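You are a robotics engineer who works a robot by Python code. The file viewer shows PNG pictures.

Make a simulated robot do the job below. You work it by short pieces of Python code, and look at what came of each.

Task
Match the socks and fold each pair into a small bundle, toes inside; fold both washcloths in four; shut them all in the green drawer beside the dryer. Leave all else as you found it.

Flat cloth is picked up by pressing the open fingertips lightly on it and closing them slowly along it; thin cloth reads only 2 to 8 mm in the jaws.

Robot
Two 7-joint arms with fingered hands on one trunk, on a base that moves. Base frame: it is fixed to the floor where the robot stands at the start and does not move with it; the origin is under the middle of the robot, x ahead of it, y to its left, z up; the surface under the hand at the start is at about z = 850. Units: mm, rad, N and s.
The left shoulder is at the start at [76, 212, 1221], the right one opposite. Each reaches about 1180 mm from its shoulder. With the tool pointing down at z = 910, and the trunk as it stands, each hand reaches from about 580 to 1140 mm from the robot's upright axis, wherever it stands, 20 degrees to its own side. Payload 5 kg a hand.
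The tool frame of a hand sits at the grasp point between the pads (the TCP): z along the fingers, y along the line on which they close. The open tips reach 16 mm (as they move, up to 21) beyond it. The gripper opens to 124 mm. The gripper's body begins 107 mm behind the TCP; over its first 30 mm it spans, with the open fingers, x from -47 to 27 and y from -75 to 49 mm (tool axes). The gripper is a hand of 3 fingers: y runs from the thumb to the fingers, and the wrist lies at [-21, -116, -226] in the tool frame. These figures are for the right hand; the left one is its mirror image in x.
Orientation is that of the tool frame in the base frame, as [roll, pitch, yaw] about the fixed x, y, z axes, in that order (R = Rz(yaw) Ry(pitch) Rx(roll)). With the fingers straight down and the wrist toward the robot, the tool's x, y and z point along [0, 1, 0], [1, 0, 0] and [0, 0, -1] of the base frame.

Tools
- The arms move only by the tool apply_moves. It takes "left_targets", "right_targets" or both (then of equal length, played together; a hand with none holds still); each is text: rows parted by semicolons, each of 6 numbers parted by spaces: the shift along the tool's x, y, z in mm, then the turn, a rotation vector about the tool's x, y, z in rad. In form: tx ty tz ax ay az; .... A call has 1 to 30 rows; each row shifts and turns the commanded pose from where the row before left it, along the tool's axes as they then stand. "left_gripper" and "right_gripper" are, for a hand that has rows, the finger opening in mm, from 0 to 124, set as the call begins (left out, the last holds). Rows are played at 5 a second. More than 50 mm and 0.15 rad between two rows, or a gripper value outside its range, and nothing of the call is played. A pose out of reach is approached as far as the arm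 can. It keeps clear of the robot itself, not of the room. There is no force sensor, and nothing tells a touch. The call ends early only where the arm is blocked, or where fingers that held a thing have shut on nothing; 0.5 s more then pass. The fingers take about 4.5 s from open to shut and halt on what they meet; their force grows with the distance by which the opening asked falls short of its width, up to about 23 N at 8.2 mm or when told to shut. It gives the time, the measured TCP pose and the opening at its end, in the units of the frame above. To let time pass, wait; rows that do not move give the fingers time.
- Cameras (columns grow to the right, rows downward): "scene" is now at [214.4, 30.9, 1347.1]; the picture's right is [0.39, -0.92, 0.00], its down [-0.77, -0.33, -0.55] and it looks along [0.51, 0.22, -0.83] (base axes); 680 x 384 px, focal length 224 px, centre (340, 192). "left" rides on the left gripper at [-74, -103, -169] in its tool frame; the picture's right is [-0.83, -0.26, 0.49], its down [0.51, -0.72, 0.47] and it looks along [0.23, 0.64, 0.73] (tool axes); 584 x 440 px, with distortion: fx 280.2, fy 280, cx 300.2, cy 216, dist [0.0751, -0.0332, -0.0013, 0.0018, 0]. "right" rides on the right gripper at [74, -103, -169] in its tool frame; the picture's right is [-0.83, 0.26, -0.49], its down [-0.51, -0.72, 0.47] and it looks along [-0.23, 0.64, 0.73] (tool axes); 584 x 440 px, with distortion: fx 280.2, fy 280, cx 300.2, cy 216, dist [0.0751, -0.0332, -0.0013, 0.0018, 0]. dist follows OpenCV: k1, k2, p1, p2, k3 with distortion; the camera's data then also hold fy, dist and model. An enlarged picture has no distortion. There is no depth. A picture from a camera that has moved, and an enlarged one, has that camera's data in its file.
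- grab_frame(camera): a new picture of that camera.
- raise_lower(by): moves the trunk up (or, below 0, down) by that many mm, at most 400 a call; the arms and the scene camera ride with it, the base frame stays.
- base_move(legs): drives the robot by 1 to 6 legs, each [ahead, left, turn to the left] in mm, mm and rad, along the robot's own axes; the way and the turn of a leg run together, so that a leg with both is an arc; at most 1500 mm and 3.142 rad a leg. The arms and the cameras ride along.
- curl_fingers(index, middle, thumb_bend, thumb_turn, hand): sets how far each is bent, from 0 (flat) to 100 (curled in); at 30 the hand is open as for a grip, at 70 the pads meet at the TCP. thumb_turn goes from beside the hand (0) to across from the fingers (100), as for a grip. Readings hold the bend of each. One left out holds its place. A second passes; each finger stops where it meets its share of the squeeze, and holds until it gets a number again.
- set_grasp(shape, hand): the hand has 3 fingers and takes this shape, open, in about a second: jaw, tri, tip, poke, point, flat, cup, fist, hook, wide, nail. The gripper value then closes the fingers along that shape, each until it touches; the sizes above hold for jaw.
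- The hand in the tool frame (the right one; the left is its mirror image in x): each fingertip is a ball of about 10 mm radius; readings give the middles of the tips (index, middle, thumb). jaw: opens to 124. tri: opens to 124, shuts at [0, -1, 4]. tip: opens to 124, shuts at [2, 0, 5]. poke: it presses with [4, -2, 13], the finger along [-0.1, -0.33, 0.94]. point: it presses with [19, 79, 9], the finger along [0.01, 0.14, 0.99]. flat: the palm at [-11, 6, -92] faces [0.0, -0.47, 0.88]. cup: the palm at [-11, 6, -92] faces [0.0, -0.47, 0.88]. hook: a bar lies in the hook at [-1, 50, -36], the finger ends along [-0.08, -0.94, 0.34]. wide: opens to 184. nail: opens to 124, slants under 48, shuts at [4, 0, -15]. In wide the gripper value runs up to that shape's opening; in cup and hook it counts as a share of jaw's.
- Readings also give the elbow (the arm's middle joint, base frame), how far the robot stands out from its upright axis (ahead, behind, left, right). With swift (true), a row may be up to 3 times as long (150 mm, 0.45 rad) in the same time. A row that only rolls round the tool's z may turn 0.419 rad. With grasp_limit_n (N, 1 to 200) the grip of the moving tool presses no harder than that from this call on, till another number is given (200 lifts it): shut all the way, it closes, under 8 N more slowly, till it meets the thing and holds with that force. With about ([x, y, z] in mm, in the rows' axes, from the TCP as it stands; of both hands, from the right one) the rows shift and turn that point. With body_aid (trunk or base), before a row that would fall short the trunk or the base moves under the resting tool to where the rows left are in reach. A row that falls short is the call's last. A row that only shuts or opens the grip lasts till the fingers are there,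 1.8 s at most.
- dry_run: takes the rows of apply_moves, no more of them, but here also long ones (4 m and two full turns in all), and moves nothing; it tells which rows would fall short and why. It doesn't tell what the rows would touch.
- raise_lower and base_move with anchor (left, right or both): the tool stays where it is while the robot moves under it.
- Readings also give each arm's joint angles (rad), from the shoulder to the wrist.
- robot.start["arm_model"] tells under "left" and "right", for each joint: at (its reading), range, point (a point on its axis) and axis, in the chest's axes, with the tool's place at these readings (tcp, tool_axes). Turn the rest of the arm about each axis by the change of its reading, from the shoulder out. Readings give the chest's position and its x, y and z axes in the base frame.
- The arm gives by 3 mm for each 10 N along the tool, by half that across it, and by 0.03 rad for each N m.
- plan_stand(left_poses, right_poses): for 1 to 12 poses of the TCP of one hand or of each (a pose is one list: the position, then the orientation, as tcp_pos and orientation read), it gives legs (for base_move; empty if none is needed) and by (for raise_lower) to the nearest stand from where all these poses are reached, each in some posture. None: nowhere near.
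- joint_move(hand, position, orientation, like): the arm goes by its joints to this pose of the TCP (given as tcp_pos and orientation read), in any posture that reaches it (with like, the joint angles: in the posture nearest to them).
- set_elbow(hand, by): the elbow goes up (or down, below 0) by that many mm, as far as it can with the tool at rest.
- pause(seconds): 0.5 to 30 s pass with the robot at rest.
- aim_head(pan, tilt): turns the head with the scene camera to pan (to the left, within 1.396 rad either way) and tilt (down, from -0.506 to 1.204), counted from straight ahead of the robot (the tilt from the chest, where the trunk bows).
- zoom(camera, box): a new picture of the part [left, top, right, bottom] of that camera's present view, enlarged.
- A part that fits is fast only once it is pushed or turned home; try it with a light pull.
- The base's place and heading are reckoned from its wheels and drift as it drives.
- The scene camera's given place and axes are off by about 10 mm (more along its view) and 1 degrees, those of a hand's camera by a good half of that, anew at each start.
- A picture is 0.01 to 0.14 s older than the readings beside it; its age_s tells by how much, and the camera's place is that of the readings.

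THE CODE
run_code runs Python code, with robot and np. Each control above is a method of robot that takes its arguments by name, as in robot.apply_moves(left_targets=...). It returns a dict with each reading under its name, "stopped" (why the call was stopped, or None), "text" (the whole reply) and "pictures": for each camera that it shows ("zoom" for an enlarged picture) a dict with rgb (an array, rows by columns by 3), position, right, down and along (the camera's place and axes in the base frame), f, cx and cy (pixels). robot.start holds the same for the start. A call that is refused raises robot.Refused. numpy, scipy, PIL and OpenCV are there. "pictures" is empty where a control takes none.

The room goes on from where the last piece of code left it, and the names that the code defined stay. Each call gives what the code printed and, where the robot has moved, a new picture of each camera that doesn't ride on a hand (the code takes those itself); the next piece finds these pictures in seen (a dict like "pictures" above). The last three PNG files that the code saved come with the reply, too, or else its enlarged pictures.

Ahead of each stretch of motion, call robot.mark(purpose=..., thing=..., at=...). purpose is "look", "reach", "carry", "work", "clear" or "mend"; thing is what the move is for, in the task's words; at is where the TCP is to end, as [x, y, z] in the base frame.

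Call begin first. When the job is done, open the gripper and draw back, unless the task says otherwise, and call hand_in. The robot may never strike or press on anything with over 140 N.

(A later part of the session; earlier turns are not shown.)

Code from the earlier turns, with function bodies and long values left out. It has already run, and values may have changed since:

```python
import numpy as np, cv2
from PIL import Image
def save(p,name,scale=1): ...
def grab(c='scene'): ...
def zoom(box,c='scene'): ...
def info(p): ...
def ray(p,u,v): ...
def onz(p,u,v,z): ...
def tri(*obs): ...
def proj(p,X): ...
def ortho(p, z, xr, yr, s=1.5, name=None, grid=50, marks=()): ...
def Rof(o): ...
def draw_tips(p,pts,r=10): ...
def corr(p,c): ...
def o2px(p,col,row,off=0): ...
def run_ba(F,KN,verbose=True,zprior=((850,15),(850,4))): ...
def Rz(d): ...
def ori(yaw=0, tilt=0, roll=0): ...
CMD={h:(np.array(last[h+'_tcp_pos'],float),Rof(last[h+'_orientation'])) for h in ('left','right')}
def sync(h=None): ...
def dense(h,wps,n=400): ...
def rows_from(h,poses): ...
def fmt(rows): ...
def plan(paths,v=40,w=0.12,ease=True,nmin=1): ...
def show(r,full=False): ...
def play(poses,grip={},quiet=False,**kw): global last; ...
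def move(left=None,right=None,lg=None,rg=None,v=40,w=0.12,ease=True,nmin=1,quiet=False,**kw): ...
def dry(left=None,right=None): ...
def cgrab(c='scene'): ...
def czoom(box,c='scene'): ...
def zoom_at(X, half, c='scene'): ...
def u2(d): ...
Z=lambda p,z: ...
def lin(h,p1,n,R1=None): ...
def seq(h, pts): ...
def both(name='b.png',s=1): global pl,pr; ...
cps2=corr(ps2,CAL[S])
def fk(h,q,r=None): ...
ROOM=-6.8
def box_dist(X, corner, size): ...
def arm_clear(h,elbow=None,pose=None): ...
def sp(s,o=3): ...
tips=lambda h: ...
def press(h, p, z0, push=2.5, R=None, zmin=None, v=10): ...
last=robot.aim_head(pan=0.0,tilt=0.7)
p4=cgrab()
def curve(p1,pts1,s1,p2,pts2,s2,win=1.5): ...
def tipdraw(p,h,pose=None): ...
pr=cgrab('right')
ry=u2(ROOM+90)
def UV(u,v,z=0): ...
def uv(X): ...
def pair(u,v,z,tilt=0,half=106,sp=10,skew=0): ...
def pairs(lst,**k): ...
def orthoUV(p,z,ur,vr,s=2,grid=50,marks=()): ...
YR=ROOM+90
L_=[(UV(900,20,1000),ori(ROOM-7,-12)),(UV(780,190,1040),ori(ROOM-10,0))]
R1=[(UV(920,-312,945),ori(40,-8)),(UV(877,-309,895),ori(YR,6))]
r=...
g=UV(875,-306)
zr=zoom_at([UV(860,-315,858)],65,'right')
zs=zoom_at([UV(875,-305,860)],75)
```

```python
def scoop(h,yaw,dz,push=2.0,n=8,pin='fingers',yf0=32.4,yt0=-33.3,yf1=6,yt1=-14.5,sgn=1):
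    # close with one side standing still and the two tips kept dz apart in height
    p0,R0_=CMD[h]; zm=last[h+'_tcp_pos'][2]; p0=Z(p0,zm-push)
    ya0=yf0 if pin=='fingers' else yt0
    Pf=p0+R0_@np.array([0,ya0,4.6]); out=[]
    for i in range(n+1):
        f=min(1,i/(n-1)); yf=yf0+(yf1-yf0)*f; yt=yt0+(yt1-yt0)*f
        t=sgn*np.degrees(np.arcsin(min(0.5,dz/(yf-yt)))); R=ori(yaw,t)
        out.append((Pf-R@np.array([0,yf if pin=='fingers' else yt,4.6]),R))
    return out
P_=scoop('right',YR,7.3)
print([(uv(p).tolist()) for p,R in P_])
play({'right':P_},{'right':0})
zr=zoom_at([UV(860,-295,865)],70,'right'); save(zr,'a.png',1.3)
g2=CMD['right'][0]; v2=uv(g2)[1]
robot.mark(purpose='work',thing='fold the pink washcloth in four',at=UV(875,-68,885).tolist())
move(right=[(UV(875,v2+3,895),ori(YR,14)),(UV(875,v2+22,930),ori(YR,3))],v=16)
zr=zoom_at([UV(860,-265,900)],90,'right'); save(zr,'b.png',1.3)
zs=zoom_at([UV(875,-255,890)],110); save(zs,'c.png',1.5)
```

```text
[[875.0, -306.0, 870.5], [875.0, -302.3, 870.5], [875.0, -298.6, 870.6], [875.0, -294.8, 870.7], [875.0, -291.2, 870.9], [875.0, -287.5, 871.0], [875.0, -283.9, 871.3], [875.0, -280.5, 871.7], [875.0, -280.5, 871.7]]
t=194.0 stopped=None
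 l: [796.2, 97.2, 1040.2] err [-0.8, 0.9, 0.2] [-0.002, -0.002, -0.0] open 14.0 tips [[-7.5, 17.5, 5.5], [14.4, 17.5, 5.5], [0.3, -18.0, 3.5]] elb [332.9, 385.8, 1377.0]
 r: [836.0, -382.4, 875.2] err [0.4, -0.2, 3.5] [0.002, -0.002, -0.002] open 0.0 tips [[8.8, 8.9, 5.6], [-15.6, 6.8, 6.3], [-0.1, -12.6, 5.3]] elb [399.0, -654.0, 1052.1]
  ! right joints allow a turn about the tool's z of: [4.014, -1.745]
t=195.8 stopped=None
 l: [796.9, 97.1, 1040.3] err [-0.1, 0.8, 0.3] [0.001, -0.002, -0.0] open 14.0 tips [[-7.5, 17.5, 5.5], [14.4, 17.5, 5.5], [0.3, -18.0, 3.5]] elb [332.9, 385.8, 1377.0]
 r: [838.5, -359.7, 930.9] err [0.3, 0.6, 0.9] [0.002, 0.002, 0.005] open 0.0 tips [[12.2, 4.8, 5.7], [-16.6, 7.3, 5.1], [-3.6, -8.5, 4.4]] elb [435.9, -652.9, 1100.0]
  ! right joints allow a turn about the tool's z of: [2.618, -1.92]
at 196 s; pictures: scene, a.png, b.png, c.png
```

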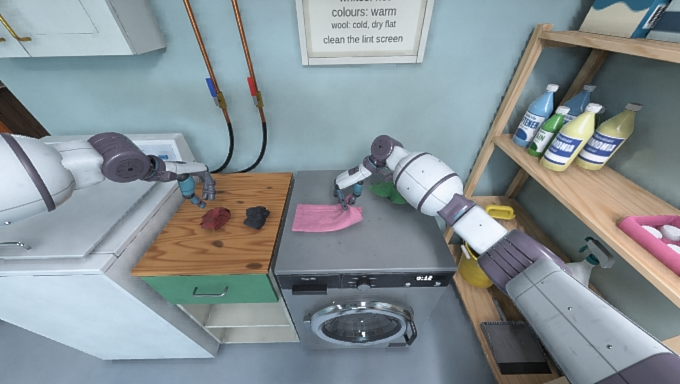

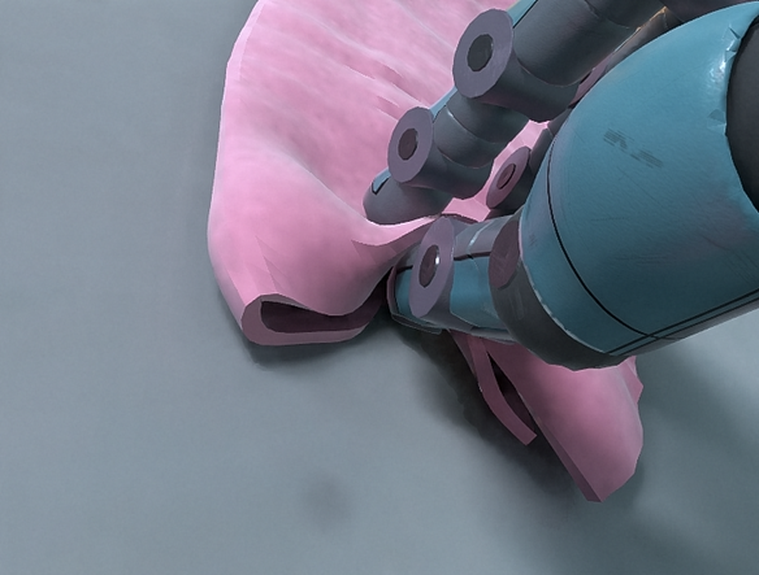

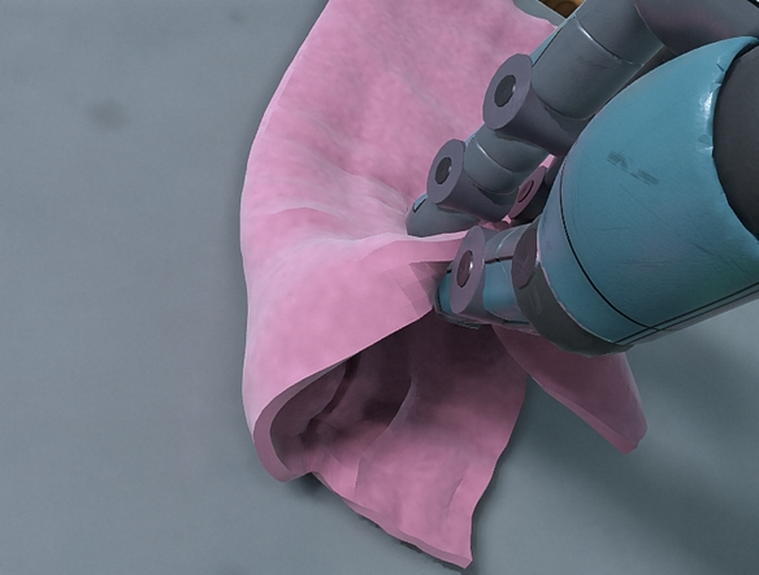

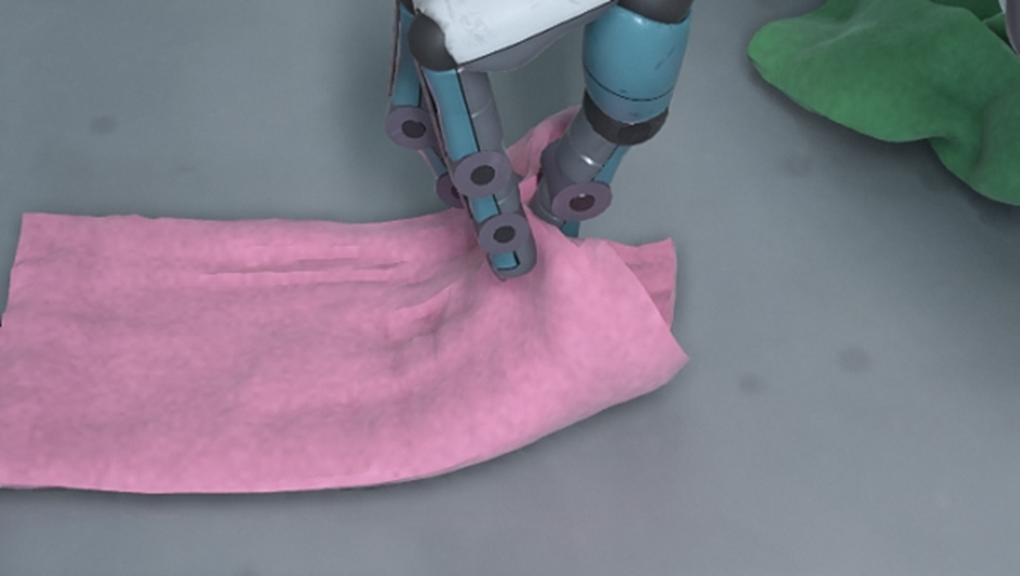

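```python
robot.mark(purpose='mend',thing='pink washcloth, lay the end back',at=UV(877,-305,882).tolist())
move(right=[(UV(876,-282,908),ori(YR,18)),(UV(877,-303,882),ori(YR,33))],v=14)
pe,Rt=CMD['right']
play({'right':seq('right',[(pe+Rt[:,1]*7+[0,0,1],3),(pe-18*ry+[0,0,6],2),(pe-36*ry+[0,0,22],2,ori(YR,26)),(pe-30*ry+[0,0,50],2,ori(YR,16))])},{'right':16})
zr=zoom_at([UV(870,-265,860)],110,'right'); save(zr,'b.png',1.3)
zs=zoom_at([UV(960,-40,850),UV(960,-360,850),UV(780,-40,850),UV(780,-360,900)],30); save(zs,'a.png',2)
```

```text
t=197.8 stopped=None
 l: [796.8, 97.2, 1040.4] err [-0.2, 0.9, 0.4] [-0.002, -0.002, -0.0] open 14.0 tips [[-7.5, 17.5, 5.5], [14.4, 17.5, 5.5], [0.3, -18.0, 3.5]] elb [333.1, 386.9, 1377.0]
 r: [834.9, -403.6, 882.8] err [-0.1, 1.1, 0.8] [-0.002, 0.001, -0.0] open 0.0 tips [[10.8, 6.4, 6.5], [-16.7, 8.1, 5.8], [-5.2, -6.9, 4.0]] elb [389.0, -652.1, 1039.9]
  ! right joints allow a turn about the tool's z of: [4.189, -1.571]
t=200.3 stopped=None
 l: [797.2, 96.6, 1040.4] err [0.2, 0.3, 0.4] [-0.002, 0.0, -0.0] open 14.0 tips [[-7.5, 17.5, 5.5], [14.4, 17.5, 5.5], [0.3, -18.0, 3.5]] elb [333.1, 386.9, 1377.0]
 r: [831.6, -434.4, 932.2] err [0.2, 0.1, 0.2] [0.002, -0.003, 0.004] open 13.5 tips [[8.6, 16.7, 4.3], [-15.5, 16.0, 5.5], [0.0, -13.4, 3.0]] elb [398.0, -694.9, 1082.0]
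  ! right joints allow a turn about the tool's z of: [3.84, -1.92]
at 200 s; pictures: scene, b.png, a.png
```

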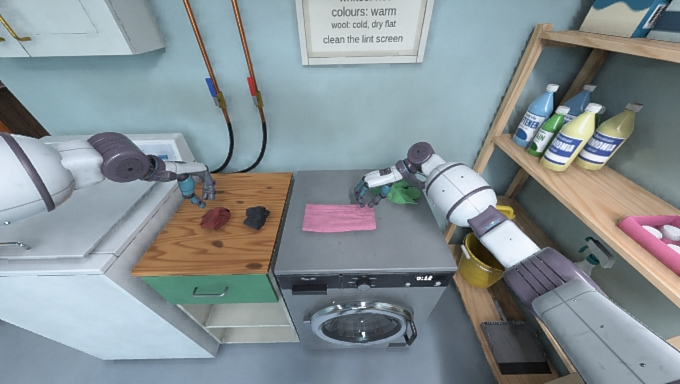

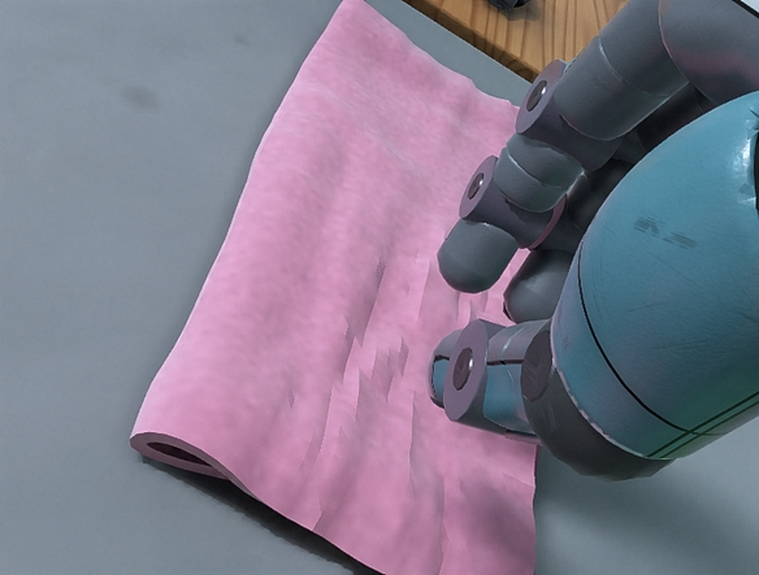

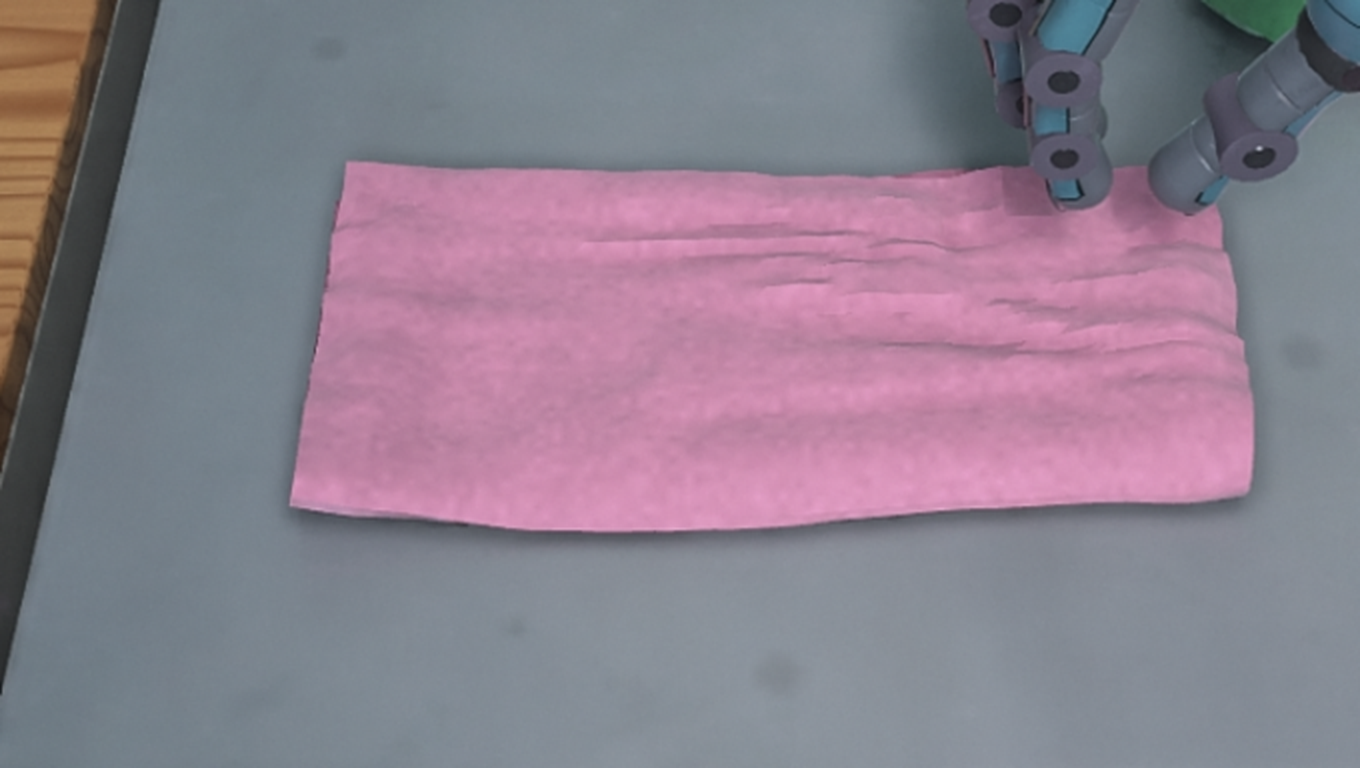

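```python
zD=zoom_at([UV(640,0,850),UV(640,-640,850),UV(1100,0,850),UV(1100,-640,850)],20)
Image.fromarray(orthoUV(zD,850,(600,1150),(-660,40),s=1.6)).save('a.png')
print('right edge, front lane'); dry(right=[(UV(728,-600,900),ori(YR,10)),(UV(728,-660,890),ori(YR,45)),(UV(728,-626,855),ori(YR,60)),(UV(728,-500,975),ori(YR,10)),(UV(728,-385,885),ori(YR,-45))])
print('right edge, same lane'); dry(right=[(UV(875,-600,900),ori(YR,10)),(UV(875,-660,890),ori(YR,45)),(UV(875,-626,855),ori(YR,60))])
print('front edge'); dry(right=[(UV(680,-300,900),ori(ROOM,10)),(UV(600,-300,890),ori(ROOM,45)),(UV(632,-300,855),ori(ROOM,60)),(UV(760,-300,975),ori(ROOM,10)),(UV(875,-300,885),ori(ROOM,-45))])
```

```text
right edge, front lane
every row is in reach
right fingertips at the last pose, as now bent (base frame): [[671.0, -458.0, 870.0], [693.0, -461.0, 870.0], [676.0, -480.0, 894.0]]
right edge, same lane
right hand would fall short: row 2, 3 (row 2: the arm is stretched; short by 25.0 mm and 0.244 rad; the last pose is in reach with the trunk moved by -100.0 mm; with body_aid the robot looks for a place from which the rows are in reach)
right fingertips at the last pose, as now bent (base frame): [[788.0, -711.0, 868.0], [811.0, -714.0, 868.0], [794.0, -729.0, 841.0]]
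front edge
every row is in reach
right fingertips at the last pose, as now bent (base frame): [[843.0, -394.0, 870.0], [840.0, -417.0, 870.0], [821.0, -399.0, 894.0]]
at 200 s; pictures: scene, a.png
```

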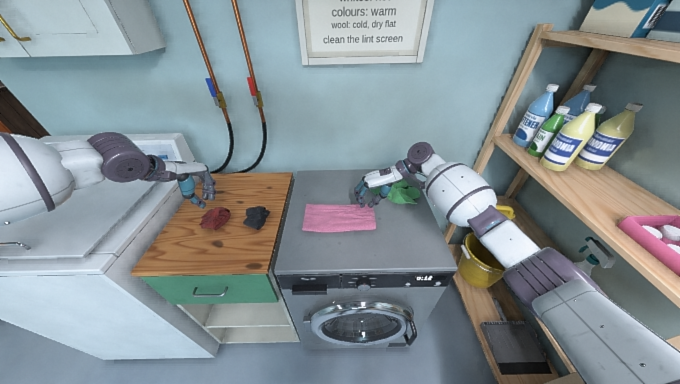

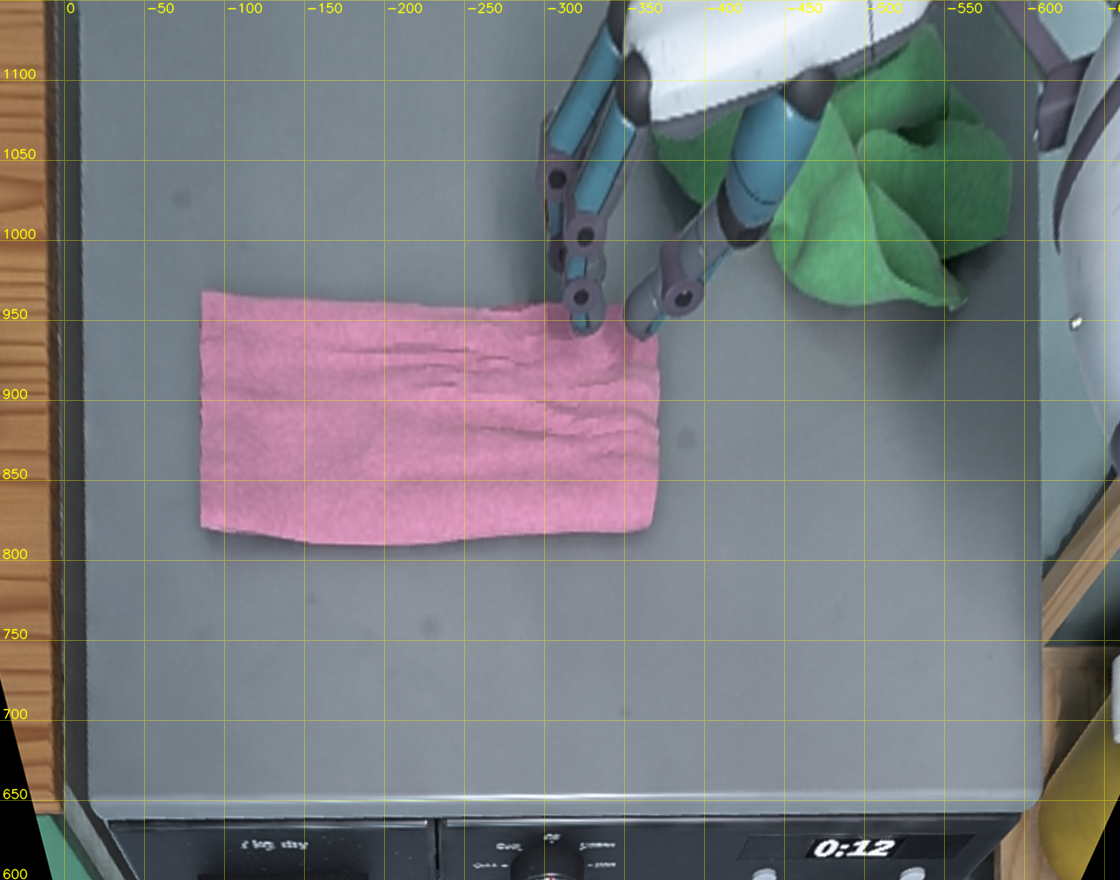

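```python
g=UV(880,-257)
robot.mark(purpose='work',thing='slide the pink washcloth to the edge of the dryer',at=UV(732,-539,875).tolist())
move(right=[(UV(879,-275,915),ori(YR,6)),(Z(g,884),ori(YR,0.8))],rg=90,v=9,quiet=True)
zm=press('right',g,874.5,zmin=868); show(last)
zz=zm-1.6
move(right=[(UV(806,-398,zz),None)],v=20)
zs=zoom_at([UV(900,-200,850),UV(900,-540,850),UV(700,-200,850),UV(700,-540,900)],30); save(zs,'a.png',2)
print(arm_clear('right'))
```

```text
z cmd 874.5 meas 875.6
t=203.9 stopped=None
 l: [796.9, 97.2, 1040.2] err [-0.1, 0.9, 0.2] [0.001, -0.002, -0.0] open 14.0 tips [[-7.5, 17.5, 5.5], [14.4, 17.5, 5.5], [0.3, -18.0, 3.5]] elb [333.1, 386.9, 1377.0]
 r: [843.4, -358.4, 875.6] err [0.0, 1.0, 1.1] [0.001, 0.001, -0.002] open 89.8 tips [[7.8, 55.3, 5.5], [-15.7, 54.3, 4.7], [0.0, -56.4, 3.5]] elb [437.3, -635.0, 1088.1]
  ! right joints allow a turn about the tool's z of: [2.793, -1.222]
t=206.2 stopped=None
 l: [796.8, 97.5, 1040.2] err [-0.2, 1.2, 0.2] [-0.002, -0.002, -0.002] open 14.0 tips [[-7.5, 17.5, 5.5], [14.4, 17.5, 5.5], [0.3, -18.0, 3.5]] elb [333.1, 386.9, 1377.0]
 r: [752.6, -490.0, 875.1] err [-0.6, 0.6, 1.1] [0.003, 0.0, -0.0] open 92.2 tips [[7.8, 55.3, 5.5], [-14.9, 53.6, 3.8], [0.0, -56.4, 3.5]] elb [341.2, -753.9, 1076.0]
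  ! right joints allow a turn about the tool's z of: [2.618, -2.094]
{'washer': 940, 'cab': 521, 'dryer': 160, 'sink': 134, 'shelf': 202}
at 206 s; pictures: scene, a.png
```

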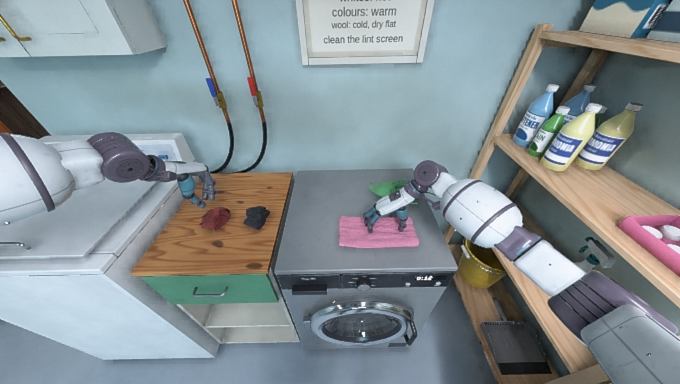

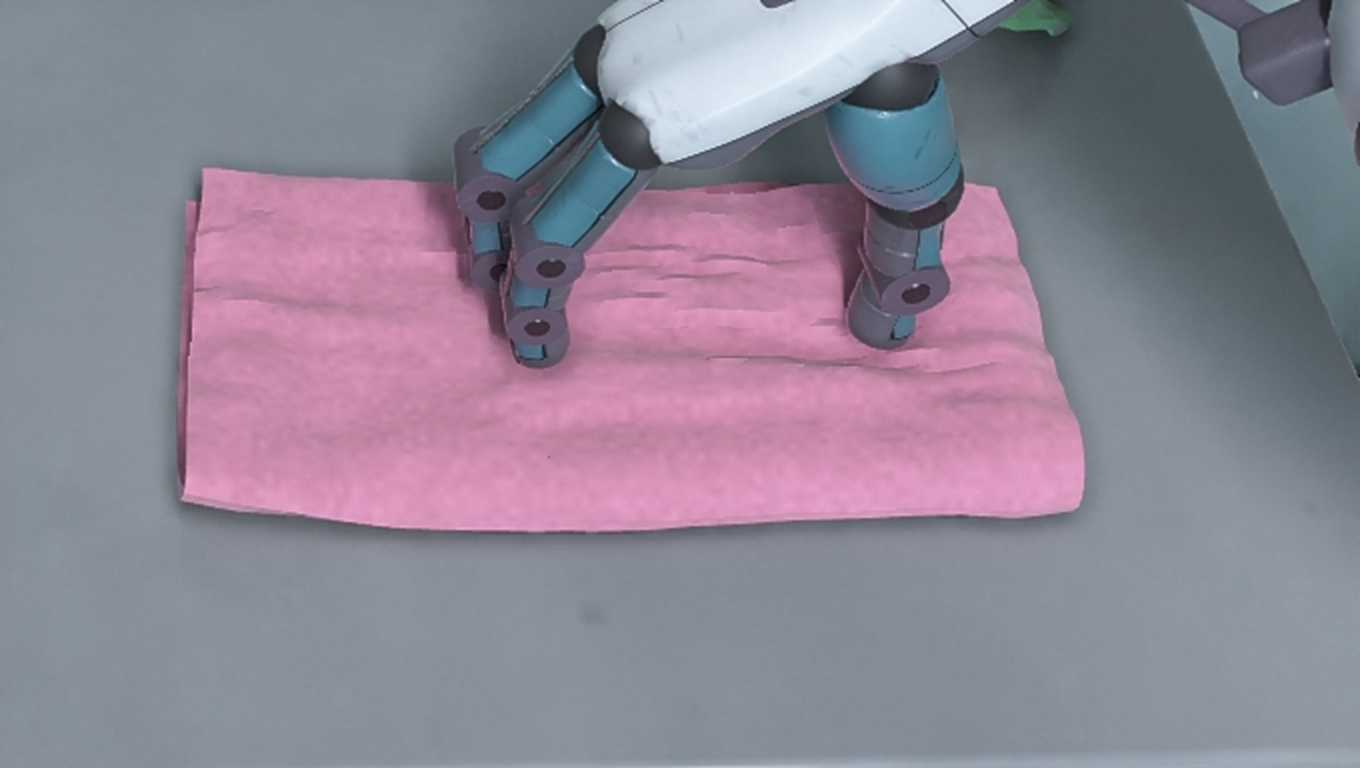

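```python
move(right=[(UV(735,-538,zz),None)],v=20)
R1=[(UV(735,-545,895),ori(YR,4)),(UV(735,-620,915),ori(YR,28)),(UV(735,-672,885),ori(YR,50))]
r=dry(right=R1+[(UV(735,-668,856),ori(YR,58)),(UV(735,-628,855),ori(YR,58))])
if 'every row' in r['text']:
    robot.mark(purpose='reach',thing='overhanging end of the pink washcloth',at=UV(735,-628,855).tolist())
    move(right=R1,rg=48,v=25,w=0.1)
    print(arm_clear('right'))
    zs=zoom_at([UV(820,-350,850),UV(820,-700,850),UV(640,-350,850),UV(640,-700,850)],20); save(zs,'a.png',2)
    zr=zoom_at([UV(735,-630,850)],100,'right'); save(zr,'b.png',1.5)
```

```text
t=209.0 stopped=None
 l: [796.8, 97.2, 1040.3] err [-0.2, 0.9, 0.3] [-0.002, -0.002, -0.0] open 14.0 tips [[-7.5, 17.5, 5.5], [14.4, 17.5, 5.5], [0.3, -18.0, 3.5]] elb [333.0, 386.0, 1376.9]
 r: [665.7, -620.3, 875.3] err [-0.4, 0.9, 1.3] [0.003, 0.0, -0.002] open 79.5 tips [[7.5, 46.9, 4.7], [-15.8, 47.9, 4.2], [0.2, -50.3, 4.0]] elb [242.1, -839.9, 1103.1]
  ! right joints allow a turn about the tool's z of: [2.793, -2.094]
every row is in reach
right fingertips at the last pose, as now bent (base frame): [[651.0, -680.0, 893.0], [675.0, -683.0, 894.0], [653.0, -733.0, 810.0]]
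t=210.6 stopped=stopped in row 7 (right hand): the held thing left the tool; the commanded pose is now the measured one
 l: [797.1, 96.2, 1040.9] err [0.1, -0.1, 0.9] [-0.002, 0.0, -0.0] open 14.0 tips [[-7.5, 17.5, 5.5], [14.4, 17.5, 5.5], [0.3, -18.0, 3.5]] elb [333.0, 387.0, 1377.1]
 r: [655.9, -707.8, 914.1] err [5.6, 46.5, 29.1] [0.344, -0.006, -0.004] open 47.0 tips [[7.2, 32.3, 4.6], [-16.4, 33.7, 5.7], [-0.3, -33.8, 3.9]] elb [216.2, -843.1, 1091.1]
  ! right joints allow a turn about the tool's z of: [4.189, -1.571]
  ! stopped in row 7 (right hand): the held thing left the tool; the commanded pose is now the measured one
{'washer': 1255, 'cab': 819, 'dryer': 227, 'sink': 130, 'shelf': 0}
at 211 s; pictures: scene, a.png, b.png
```

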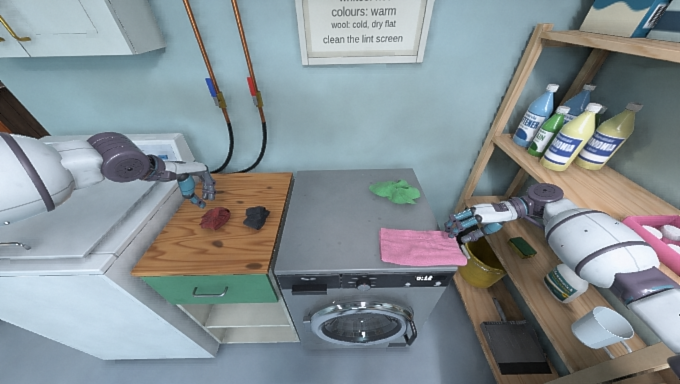

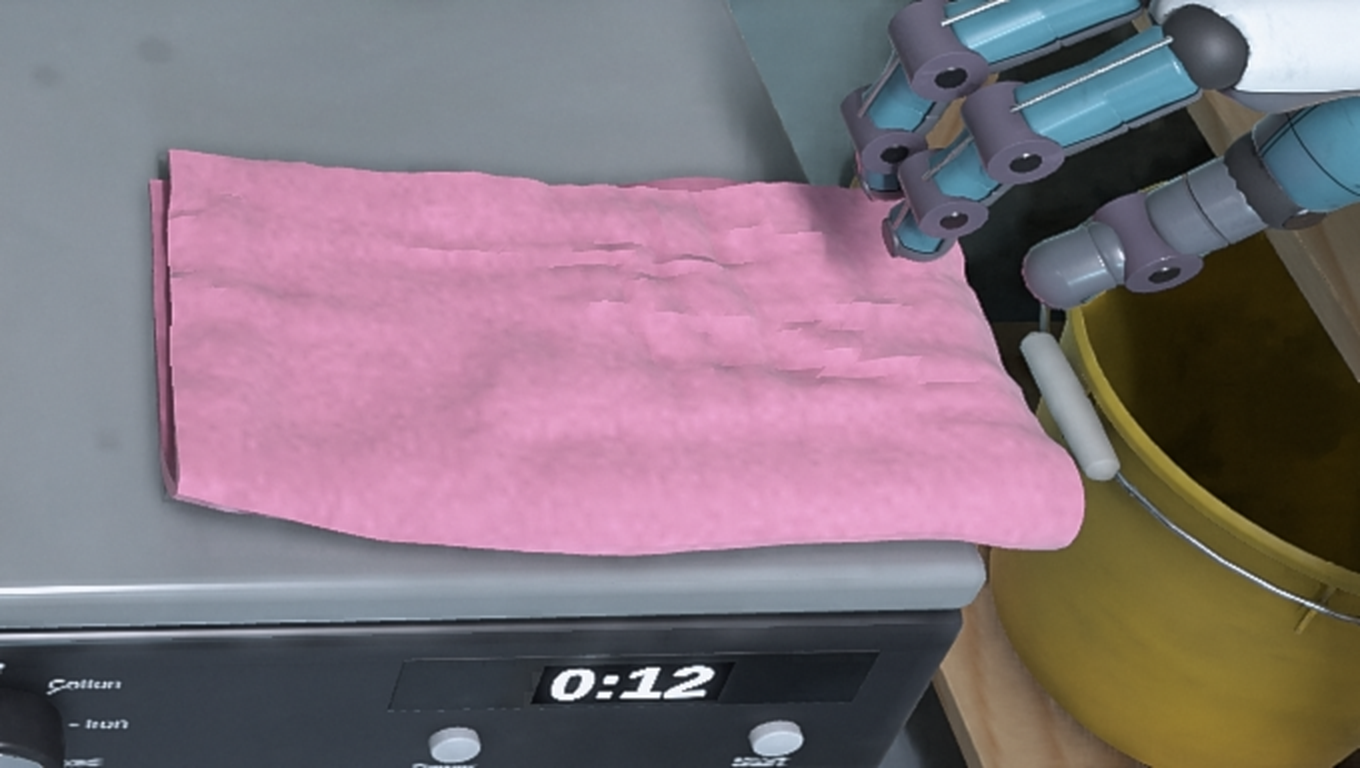

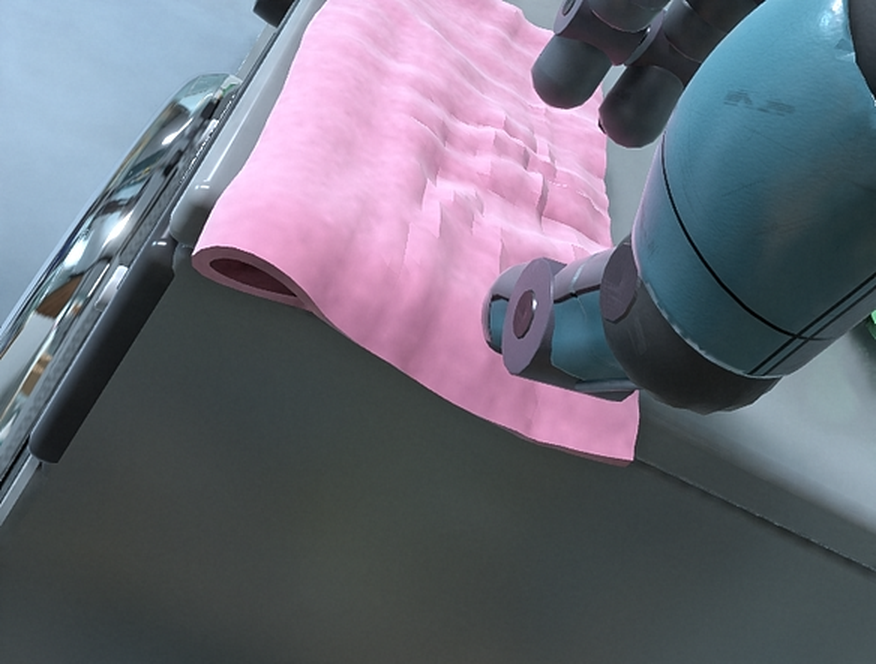

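```python
sync('right')
print('loop',uv(tri((zs,1075/2,535/2),(zr,197/1.5,258/1.5))[0]))
c=curve(zr,[(255,255),(305,292),(380,360),(470,412),(550,445),(632,460)],1.5,zs,[(1082,480),(1050,435),(1005,370),(980,315),(962,260),(945,190)],2,2.0); print([uv(x).tolist() for x in c])
p5=cgrab(); save(p5,'a.png',2)
print(arm_clear('right'))
for n,(a,b,c_) in {'upper board far corner':((900,152),(803,192),(990,272)),'low board far corner':((860,288),(790,310),(925,405))}.items():
    X,e=tri((cps2,a[0]/2,a[1]/2),(p4,c_[0]/2,c_[1]/2)); print(n,uv(X),e)
```

```text
loop [ 663.9 -639.4  856.4]
(255, 255) [ 594.3 -718.   867.9] 0.1
(305, 292) [ 609.2 -719.5  864.6] 0.1
(380, 360) [ 633.9 -723.7  857.2] 0.0
(470, 412) [ 661.3 -727.4  855.4] 0.1
(550, 445) [ 683.6 -731.4  858.2] 0.0
(632, 460) [ 703.8 -734.4  865.9] 0.0
[[675.1, -642.6, 867.9], [690.1, -642.3, 864.6], [715.1, -643.6, 857.2], [742.8, -644.0, 855.4], [765.4, -645.3, 858.2], [785.8, -645.9, 865.9]]
{'washer': 1227, 'cab': 790, 'dryer': 229, 'sink': 131, 'shelf': 75}
upper board far corner [1255.1 -984.8 1007. ] [3.4, 3.4]
low board far corner [1168.  -905.4  657.9] [1.0, 1.0]
at 211 s; pictures: a.png
```

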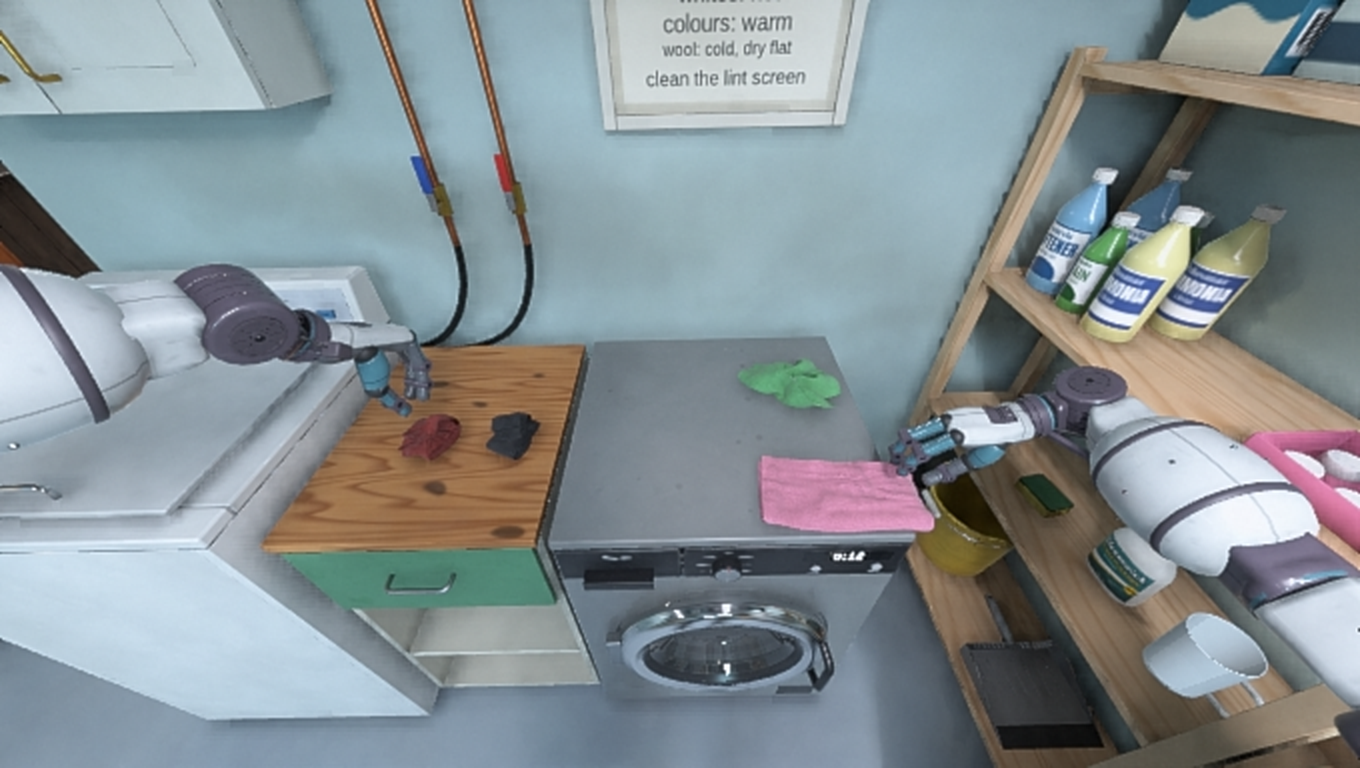

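```python
move(right=[(UV(734,-650,890),ori(YR,46)),(UV(734,-650,855),ori(YR,57))],v=15,w=0.1)
print(arm_clear('right'))
zr=zoom_at([UV(730,-635,850)],85,'right'); save(zr,'b.png',1.6)
zs=zoom_at([UV(730,-630,850)],100); save(zs,'a.png',1.5)
```

```text
t=212.4 stopped=None
 l: [797.0, 97.1, 1041.0] err [-0.0, 0.8, 1.0] [-0.002, -0.002, -0.001] open 14.0 tips [[-7.5, 17.5, 5.5], [14.4, 17.5, 5.5], [0.3, -18.0, 3.5]] elb [333.0, 387.0, 1377.1]
 r: [651.8, -731.8, 855.9] err [-0.1, 0.5, 0.9] [-0.004, -0.001, -0.004] open 48.5 tips [[7.2, 32.3, 4.6], [-16.4, 33.7, 5.7], [0.6, -35.1, 2.9]] elb [296.2, -770.0, 1053.0]
  ! right joints allow a turn about the tool's z of: [4.712, 0.0]
{'washer': 1157, 'cab': 738, 'dryer': 159, 'sink': 98, 'shelf': 17}
at 212 s; pictures: scene, b.png, a.png
```

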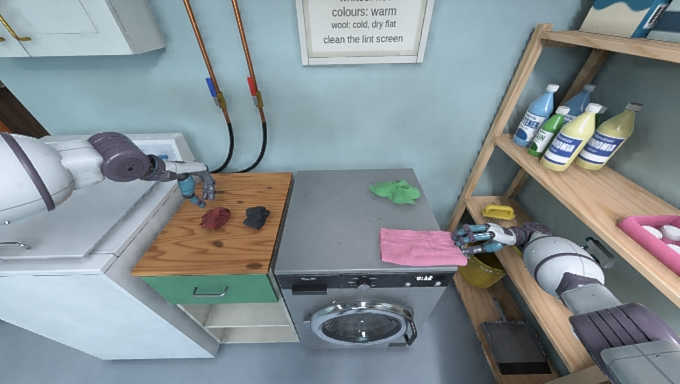

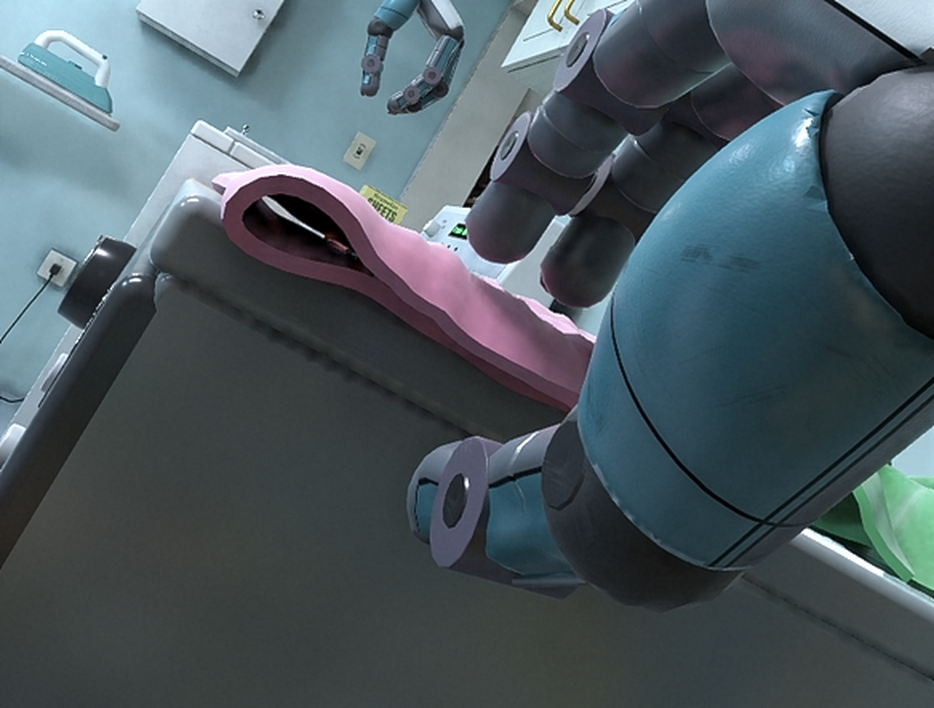

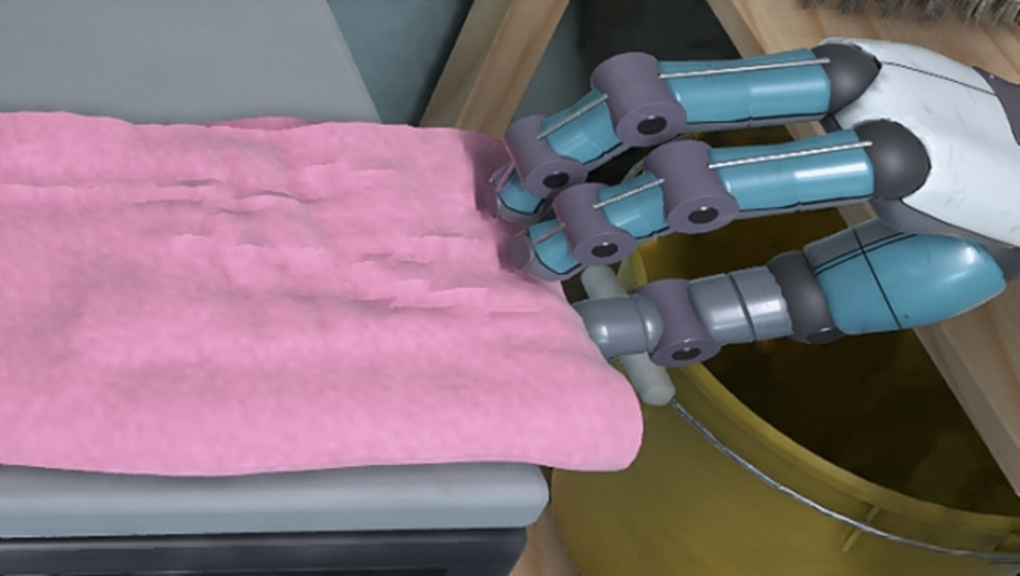

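```python
g=UV(734,-621,865)
play({'right':seq('right',[(UV(734,-630,858),2),(UV(734,-622,861),2),(g,2),(g,4)])},{'right':0})
zr=zoom_at([UV(730,-625,860)],85,'right'); save(zr,'b.png',1.3)
robot.mark(purpose='work',thing='fold the pink washcloth in four',at=UV(730,-385,888).tolist())
move(right=[(UV(734,-614,900),ori(YR,46)),(UV(733,-585,945),ori(YR,30))],v=18,w=0.1)
zr=zoom_at([UV(730,-570,920)],110,'right'); save(zr,'c.png',1.3)
zs=zoom_at([UV(820,-350,850),UV(820,-640,950),UV(640,-350,850),UV(640,-640,850)],20); save(zs,'a.png',1.5)
```

```text
t=214.8 stopped=None
 l: [796.7, 96.9, 1040.8] err [-0.3, 0.6, 0.8] [-0.002, -0.002, -0.0] open 14.0 tips [[-7.5, 17.5, 5.5], [14.4, 17.5, 5.5], [0.3, -18.0, 3.5]] elb [333.0, 387.0, 1377.1]
 r: [654.8, -703.5, 865.8] err [-0.5, 0.0, 0.8] [0.0, -0.003, -0.004] open 0.0 tips [[7.1, 8.5, 6.0], [-15.9, 6.2, 6.7], [0.1, -16.0, 4.9]] elb [269.9, -777.0, 1039.9]
  ! right joints allow a turn about the tool's z of: [5.061, -0.349]
t=217.0 stopped=None
 l: [797.1, 96.8, 1040.6] err [0.1, 0.5, 0.6] [-0.001, -0.002, -0.0] open 14.0 tips [[-7.5, 17.5, 5.5], [14.4, 17.5, 5.5], [0.3, -18.0, 3.5]] elb [333.0, 387.0, 1377.1]
 r: [658.0, -667.1, 945.5] err [-0.6, 0.6, 0.5] [-0.002, -0.001, 0.002] open 0.0 tips [[10.3, 5.6, 5.3], [-17.1, 4.1, 6.6], [1.9, -13.0, 5.8]] elb [212.0, -845.9, 1092.0]
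  ! right joints allow a turn about the tool's z of: [4.014, -1.745]
at 217 s; pictures: scene, b.png, c.png, a.png
```

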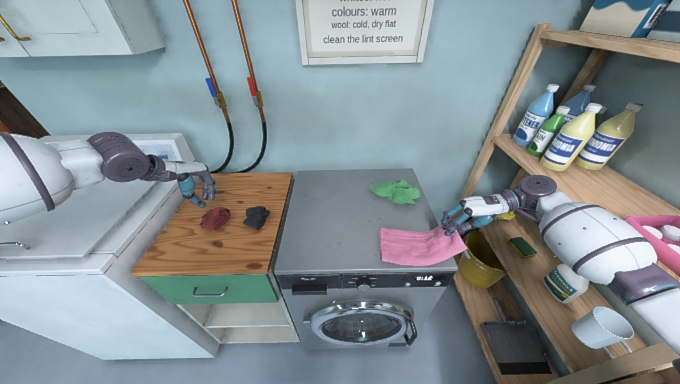

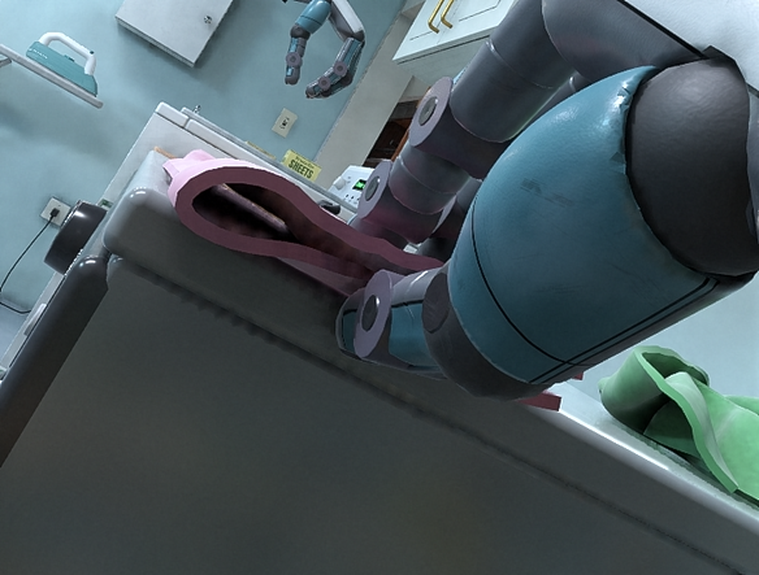

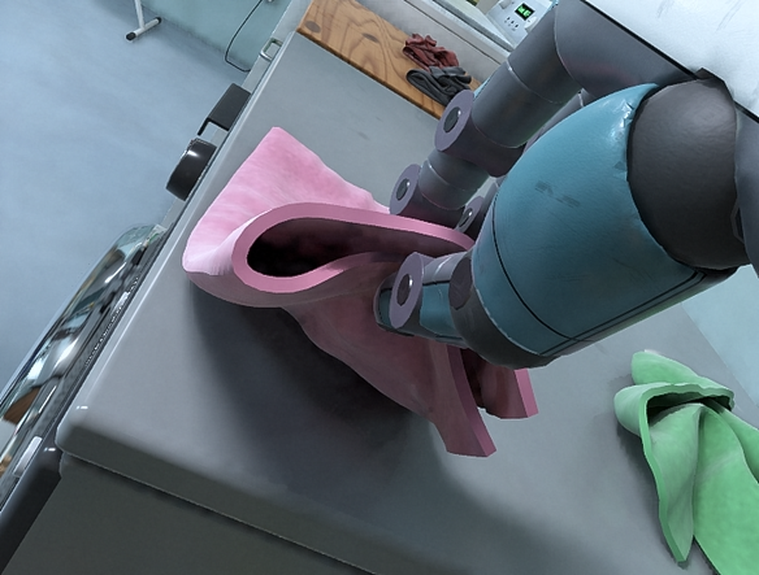

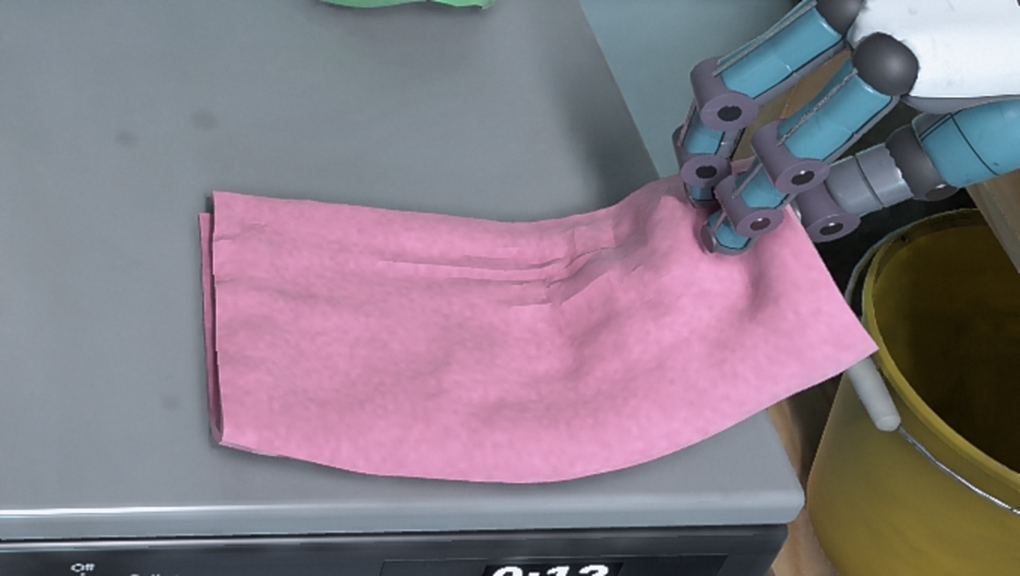

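```python
move(right=[(UV(733,-545,968),ori(YR,12)),(UV(733,-495,968),ori(YR,-8)),(UV(734,-445,938),ori(YR,-28)),(UV(735,-420,912),ori(YR,-38))],v=18,w=0.1)
zr=zoom_at([UV(730,-430,880)],120,'right'); save(zr,'c.png',1.3)
zs=zoom_at([UV(820,-320,850),UV(820,-560,900),UV(640,-320,850),UV(640,-560,850)],20); save(zs,'a.png',1.5)
Image.fromarray(np.hstack([orthoUV(q,860,(630,850),(-560,-320),s=2.4,marks=tips('right')) for q in (zs,zr)])).save('b.png')
```

```text
t=220.3 stopped=None
 l: [796.9, 96.9, 1040.9] err [-0.1, 0.6, 0.9] [-0.002, 0.0, -0.0] open 14.0 tips [[-7.5, 17.5, 5.5], [14.4, 17.5, 5.5], [0.3, -18.0, 3.5]] elb [333.0, 387.0, 1376.1]
 r: [679.8, -504.2, 913.2] err [-0.3, -0.1, 1.2] [0.0, -0.003, 0.006] open 0.0 tips [[10.3, 5.6, 5.3], [-17.0, 3.0, 4.5], [1.2, -14.2, 5.3]] elb [379.1, -756.0, 1122.0]
  ! right joints allow a turn about the tool's z of: [3.491, -2.618]
at 220 s; pictures: scene, c.png, a.png, b.png
```

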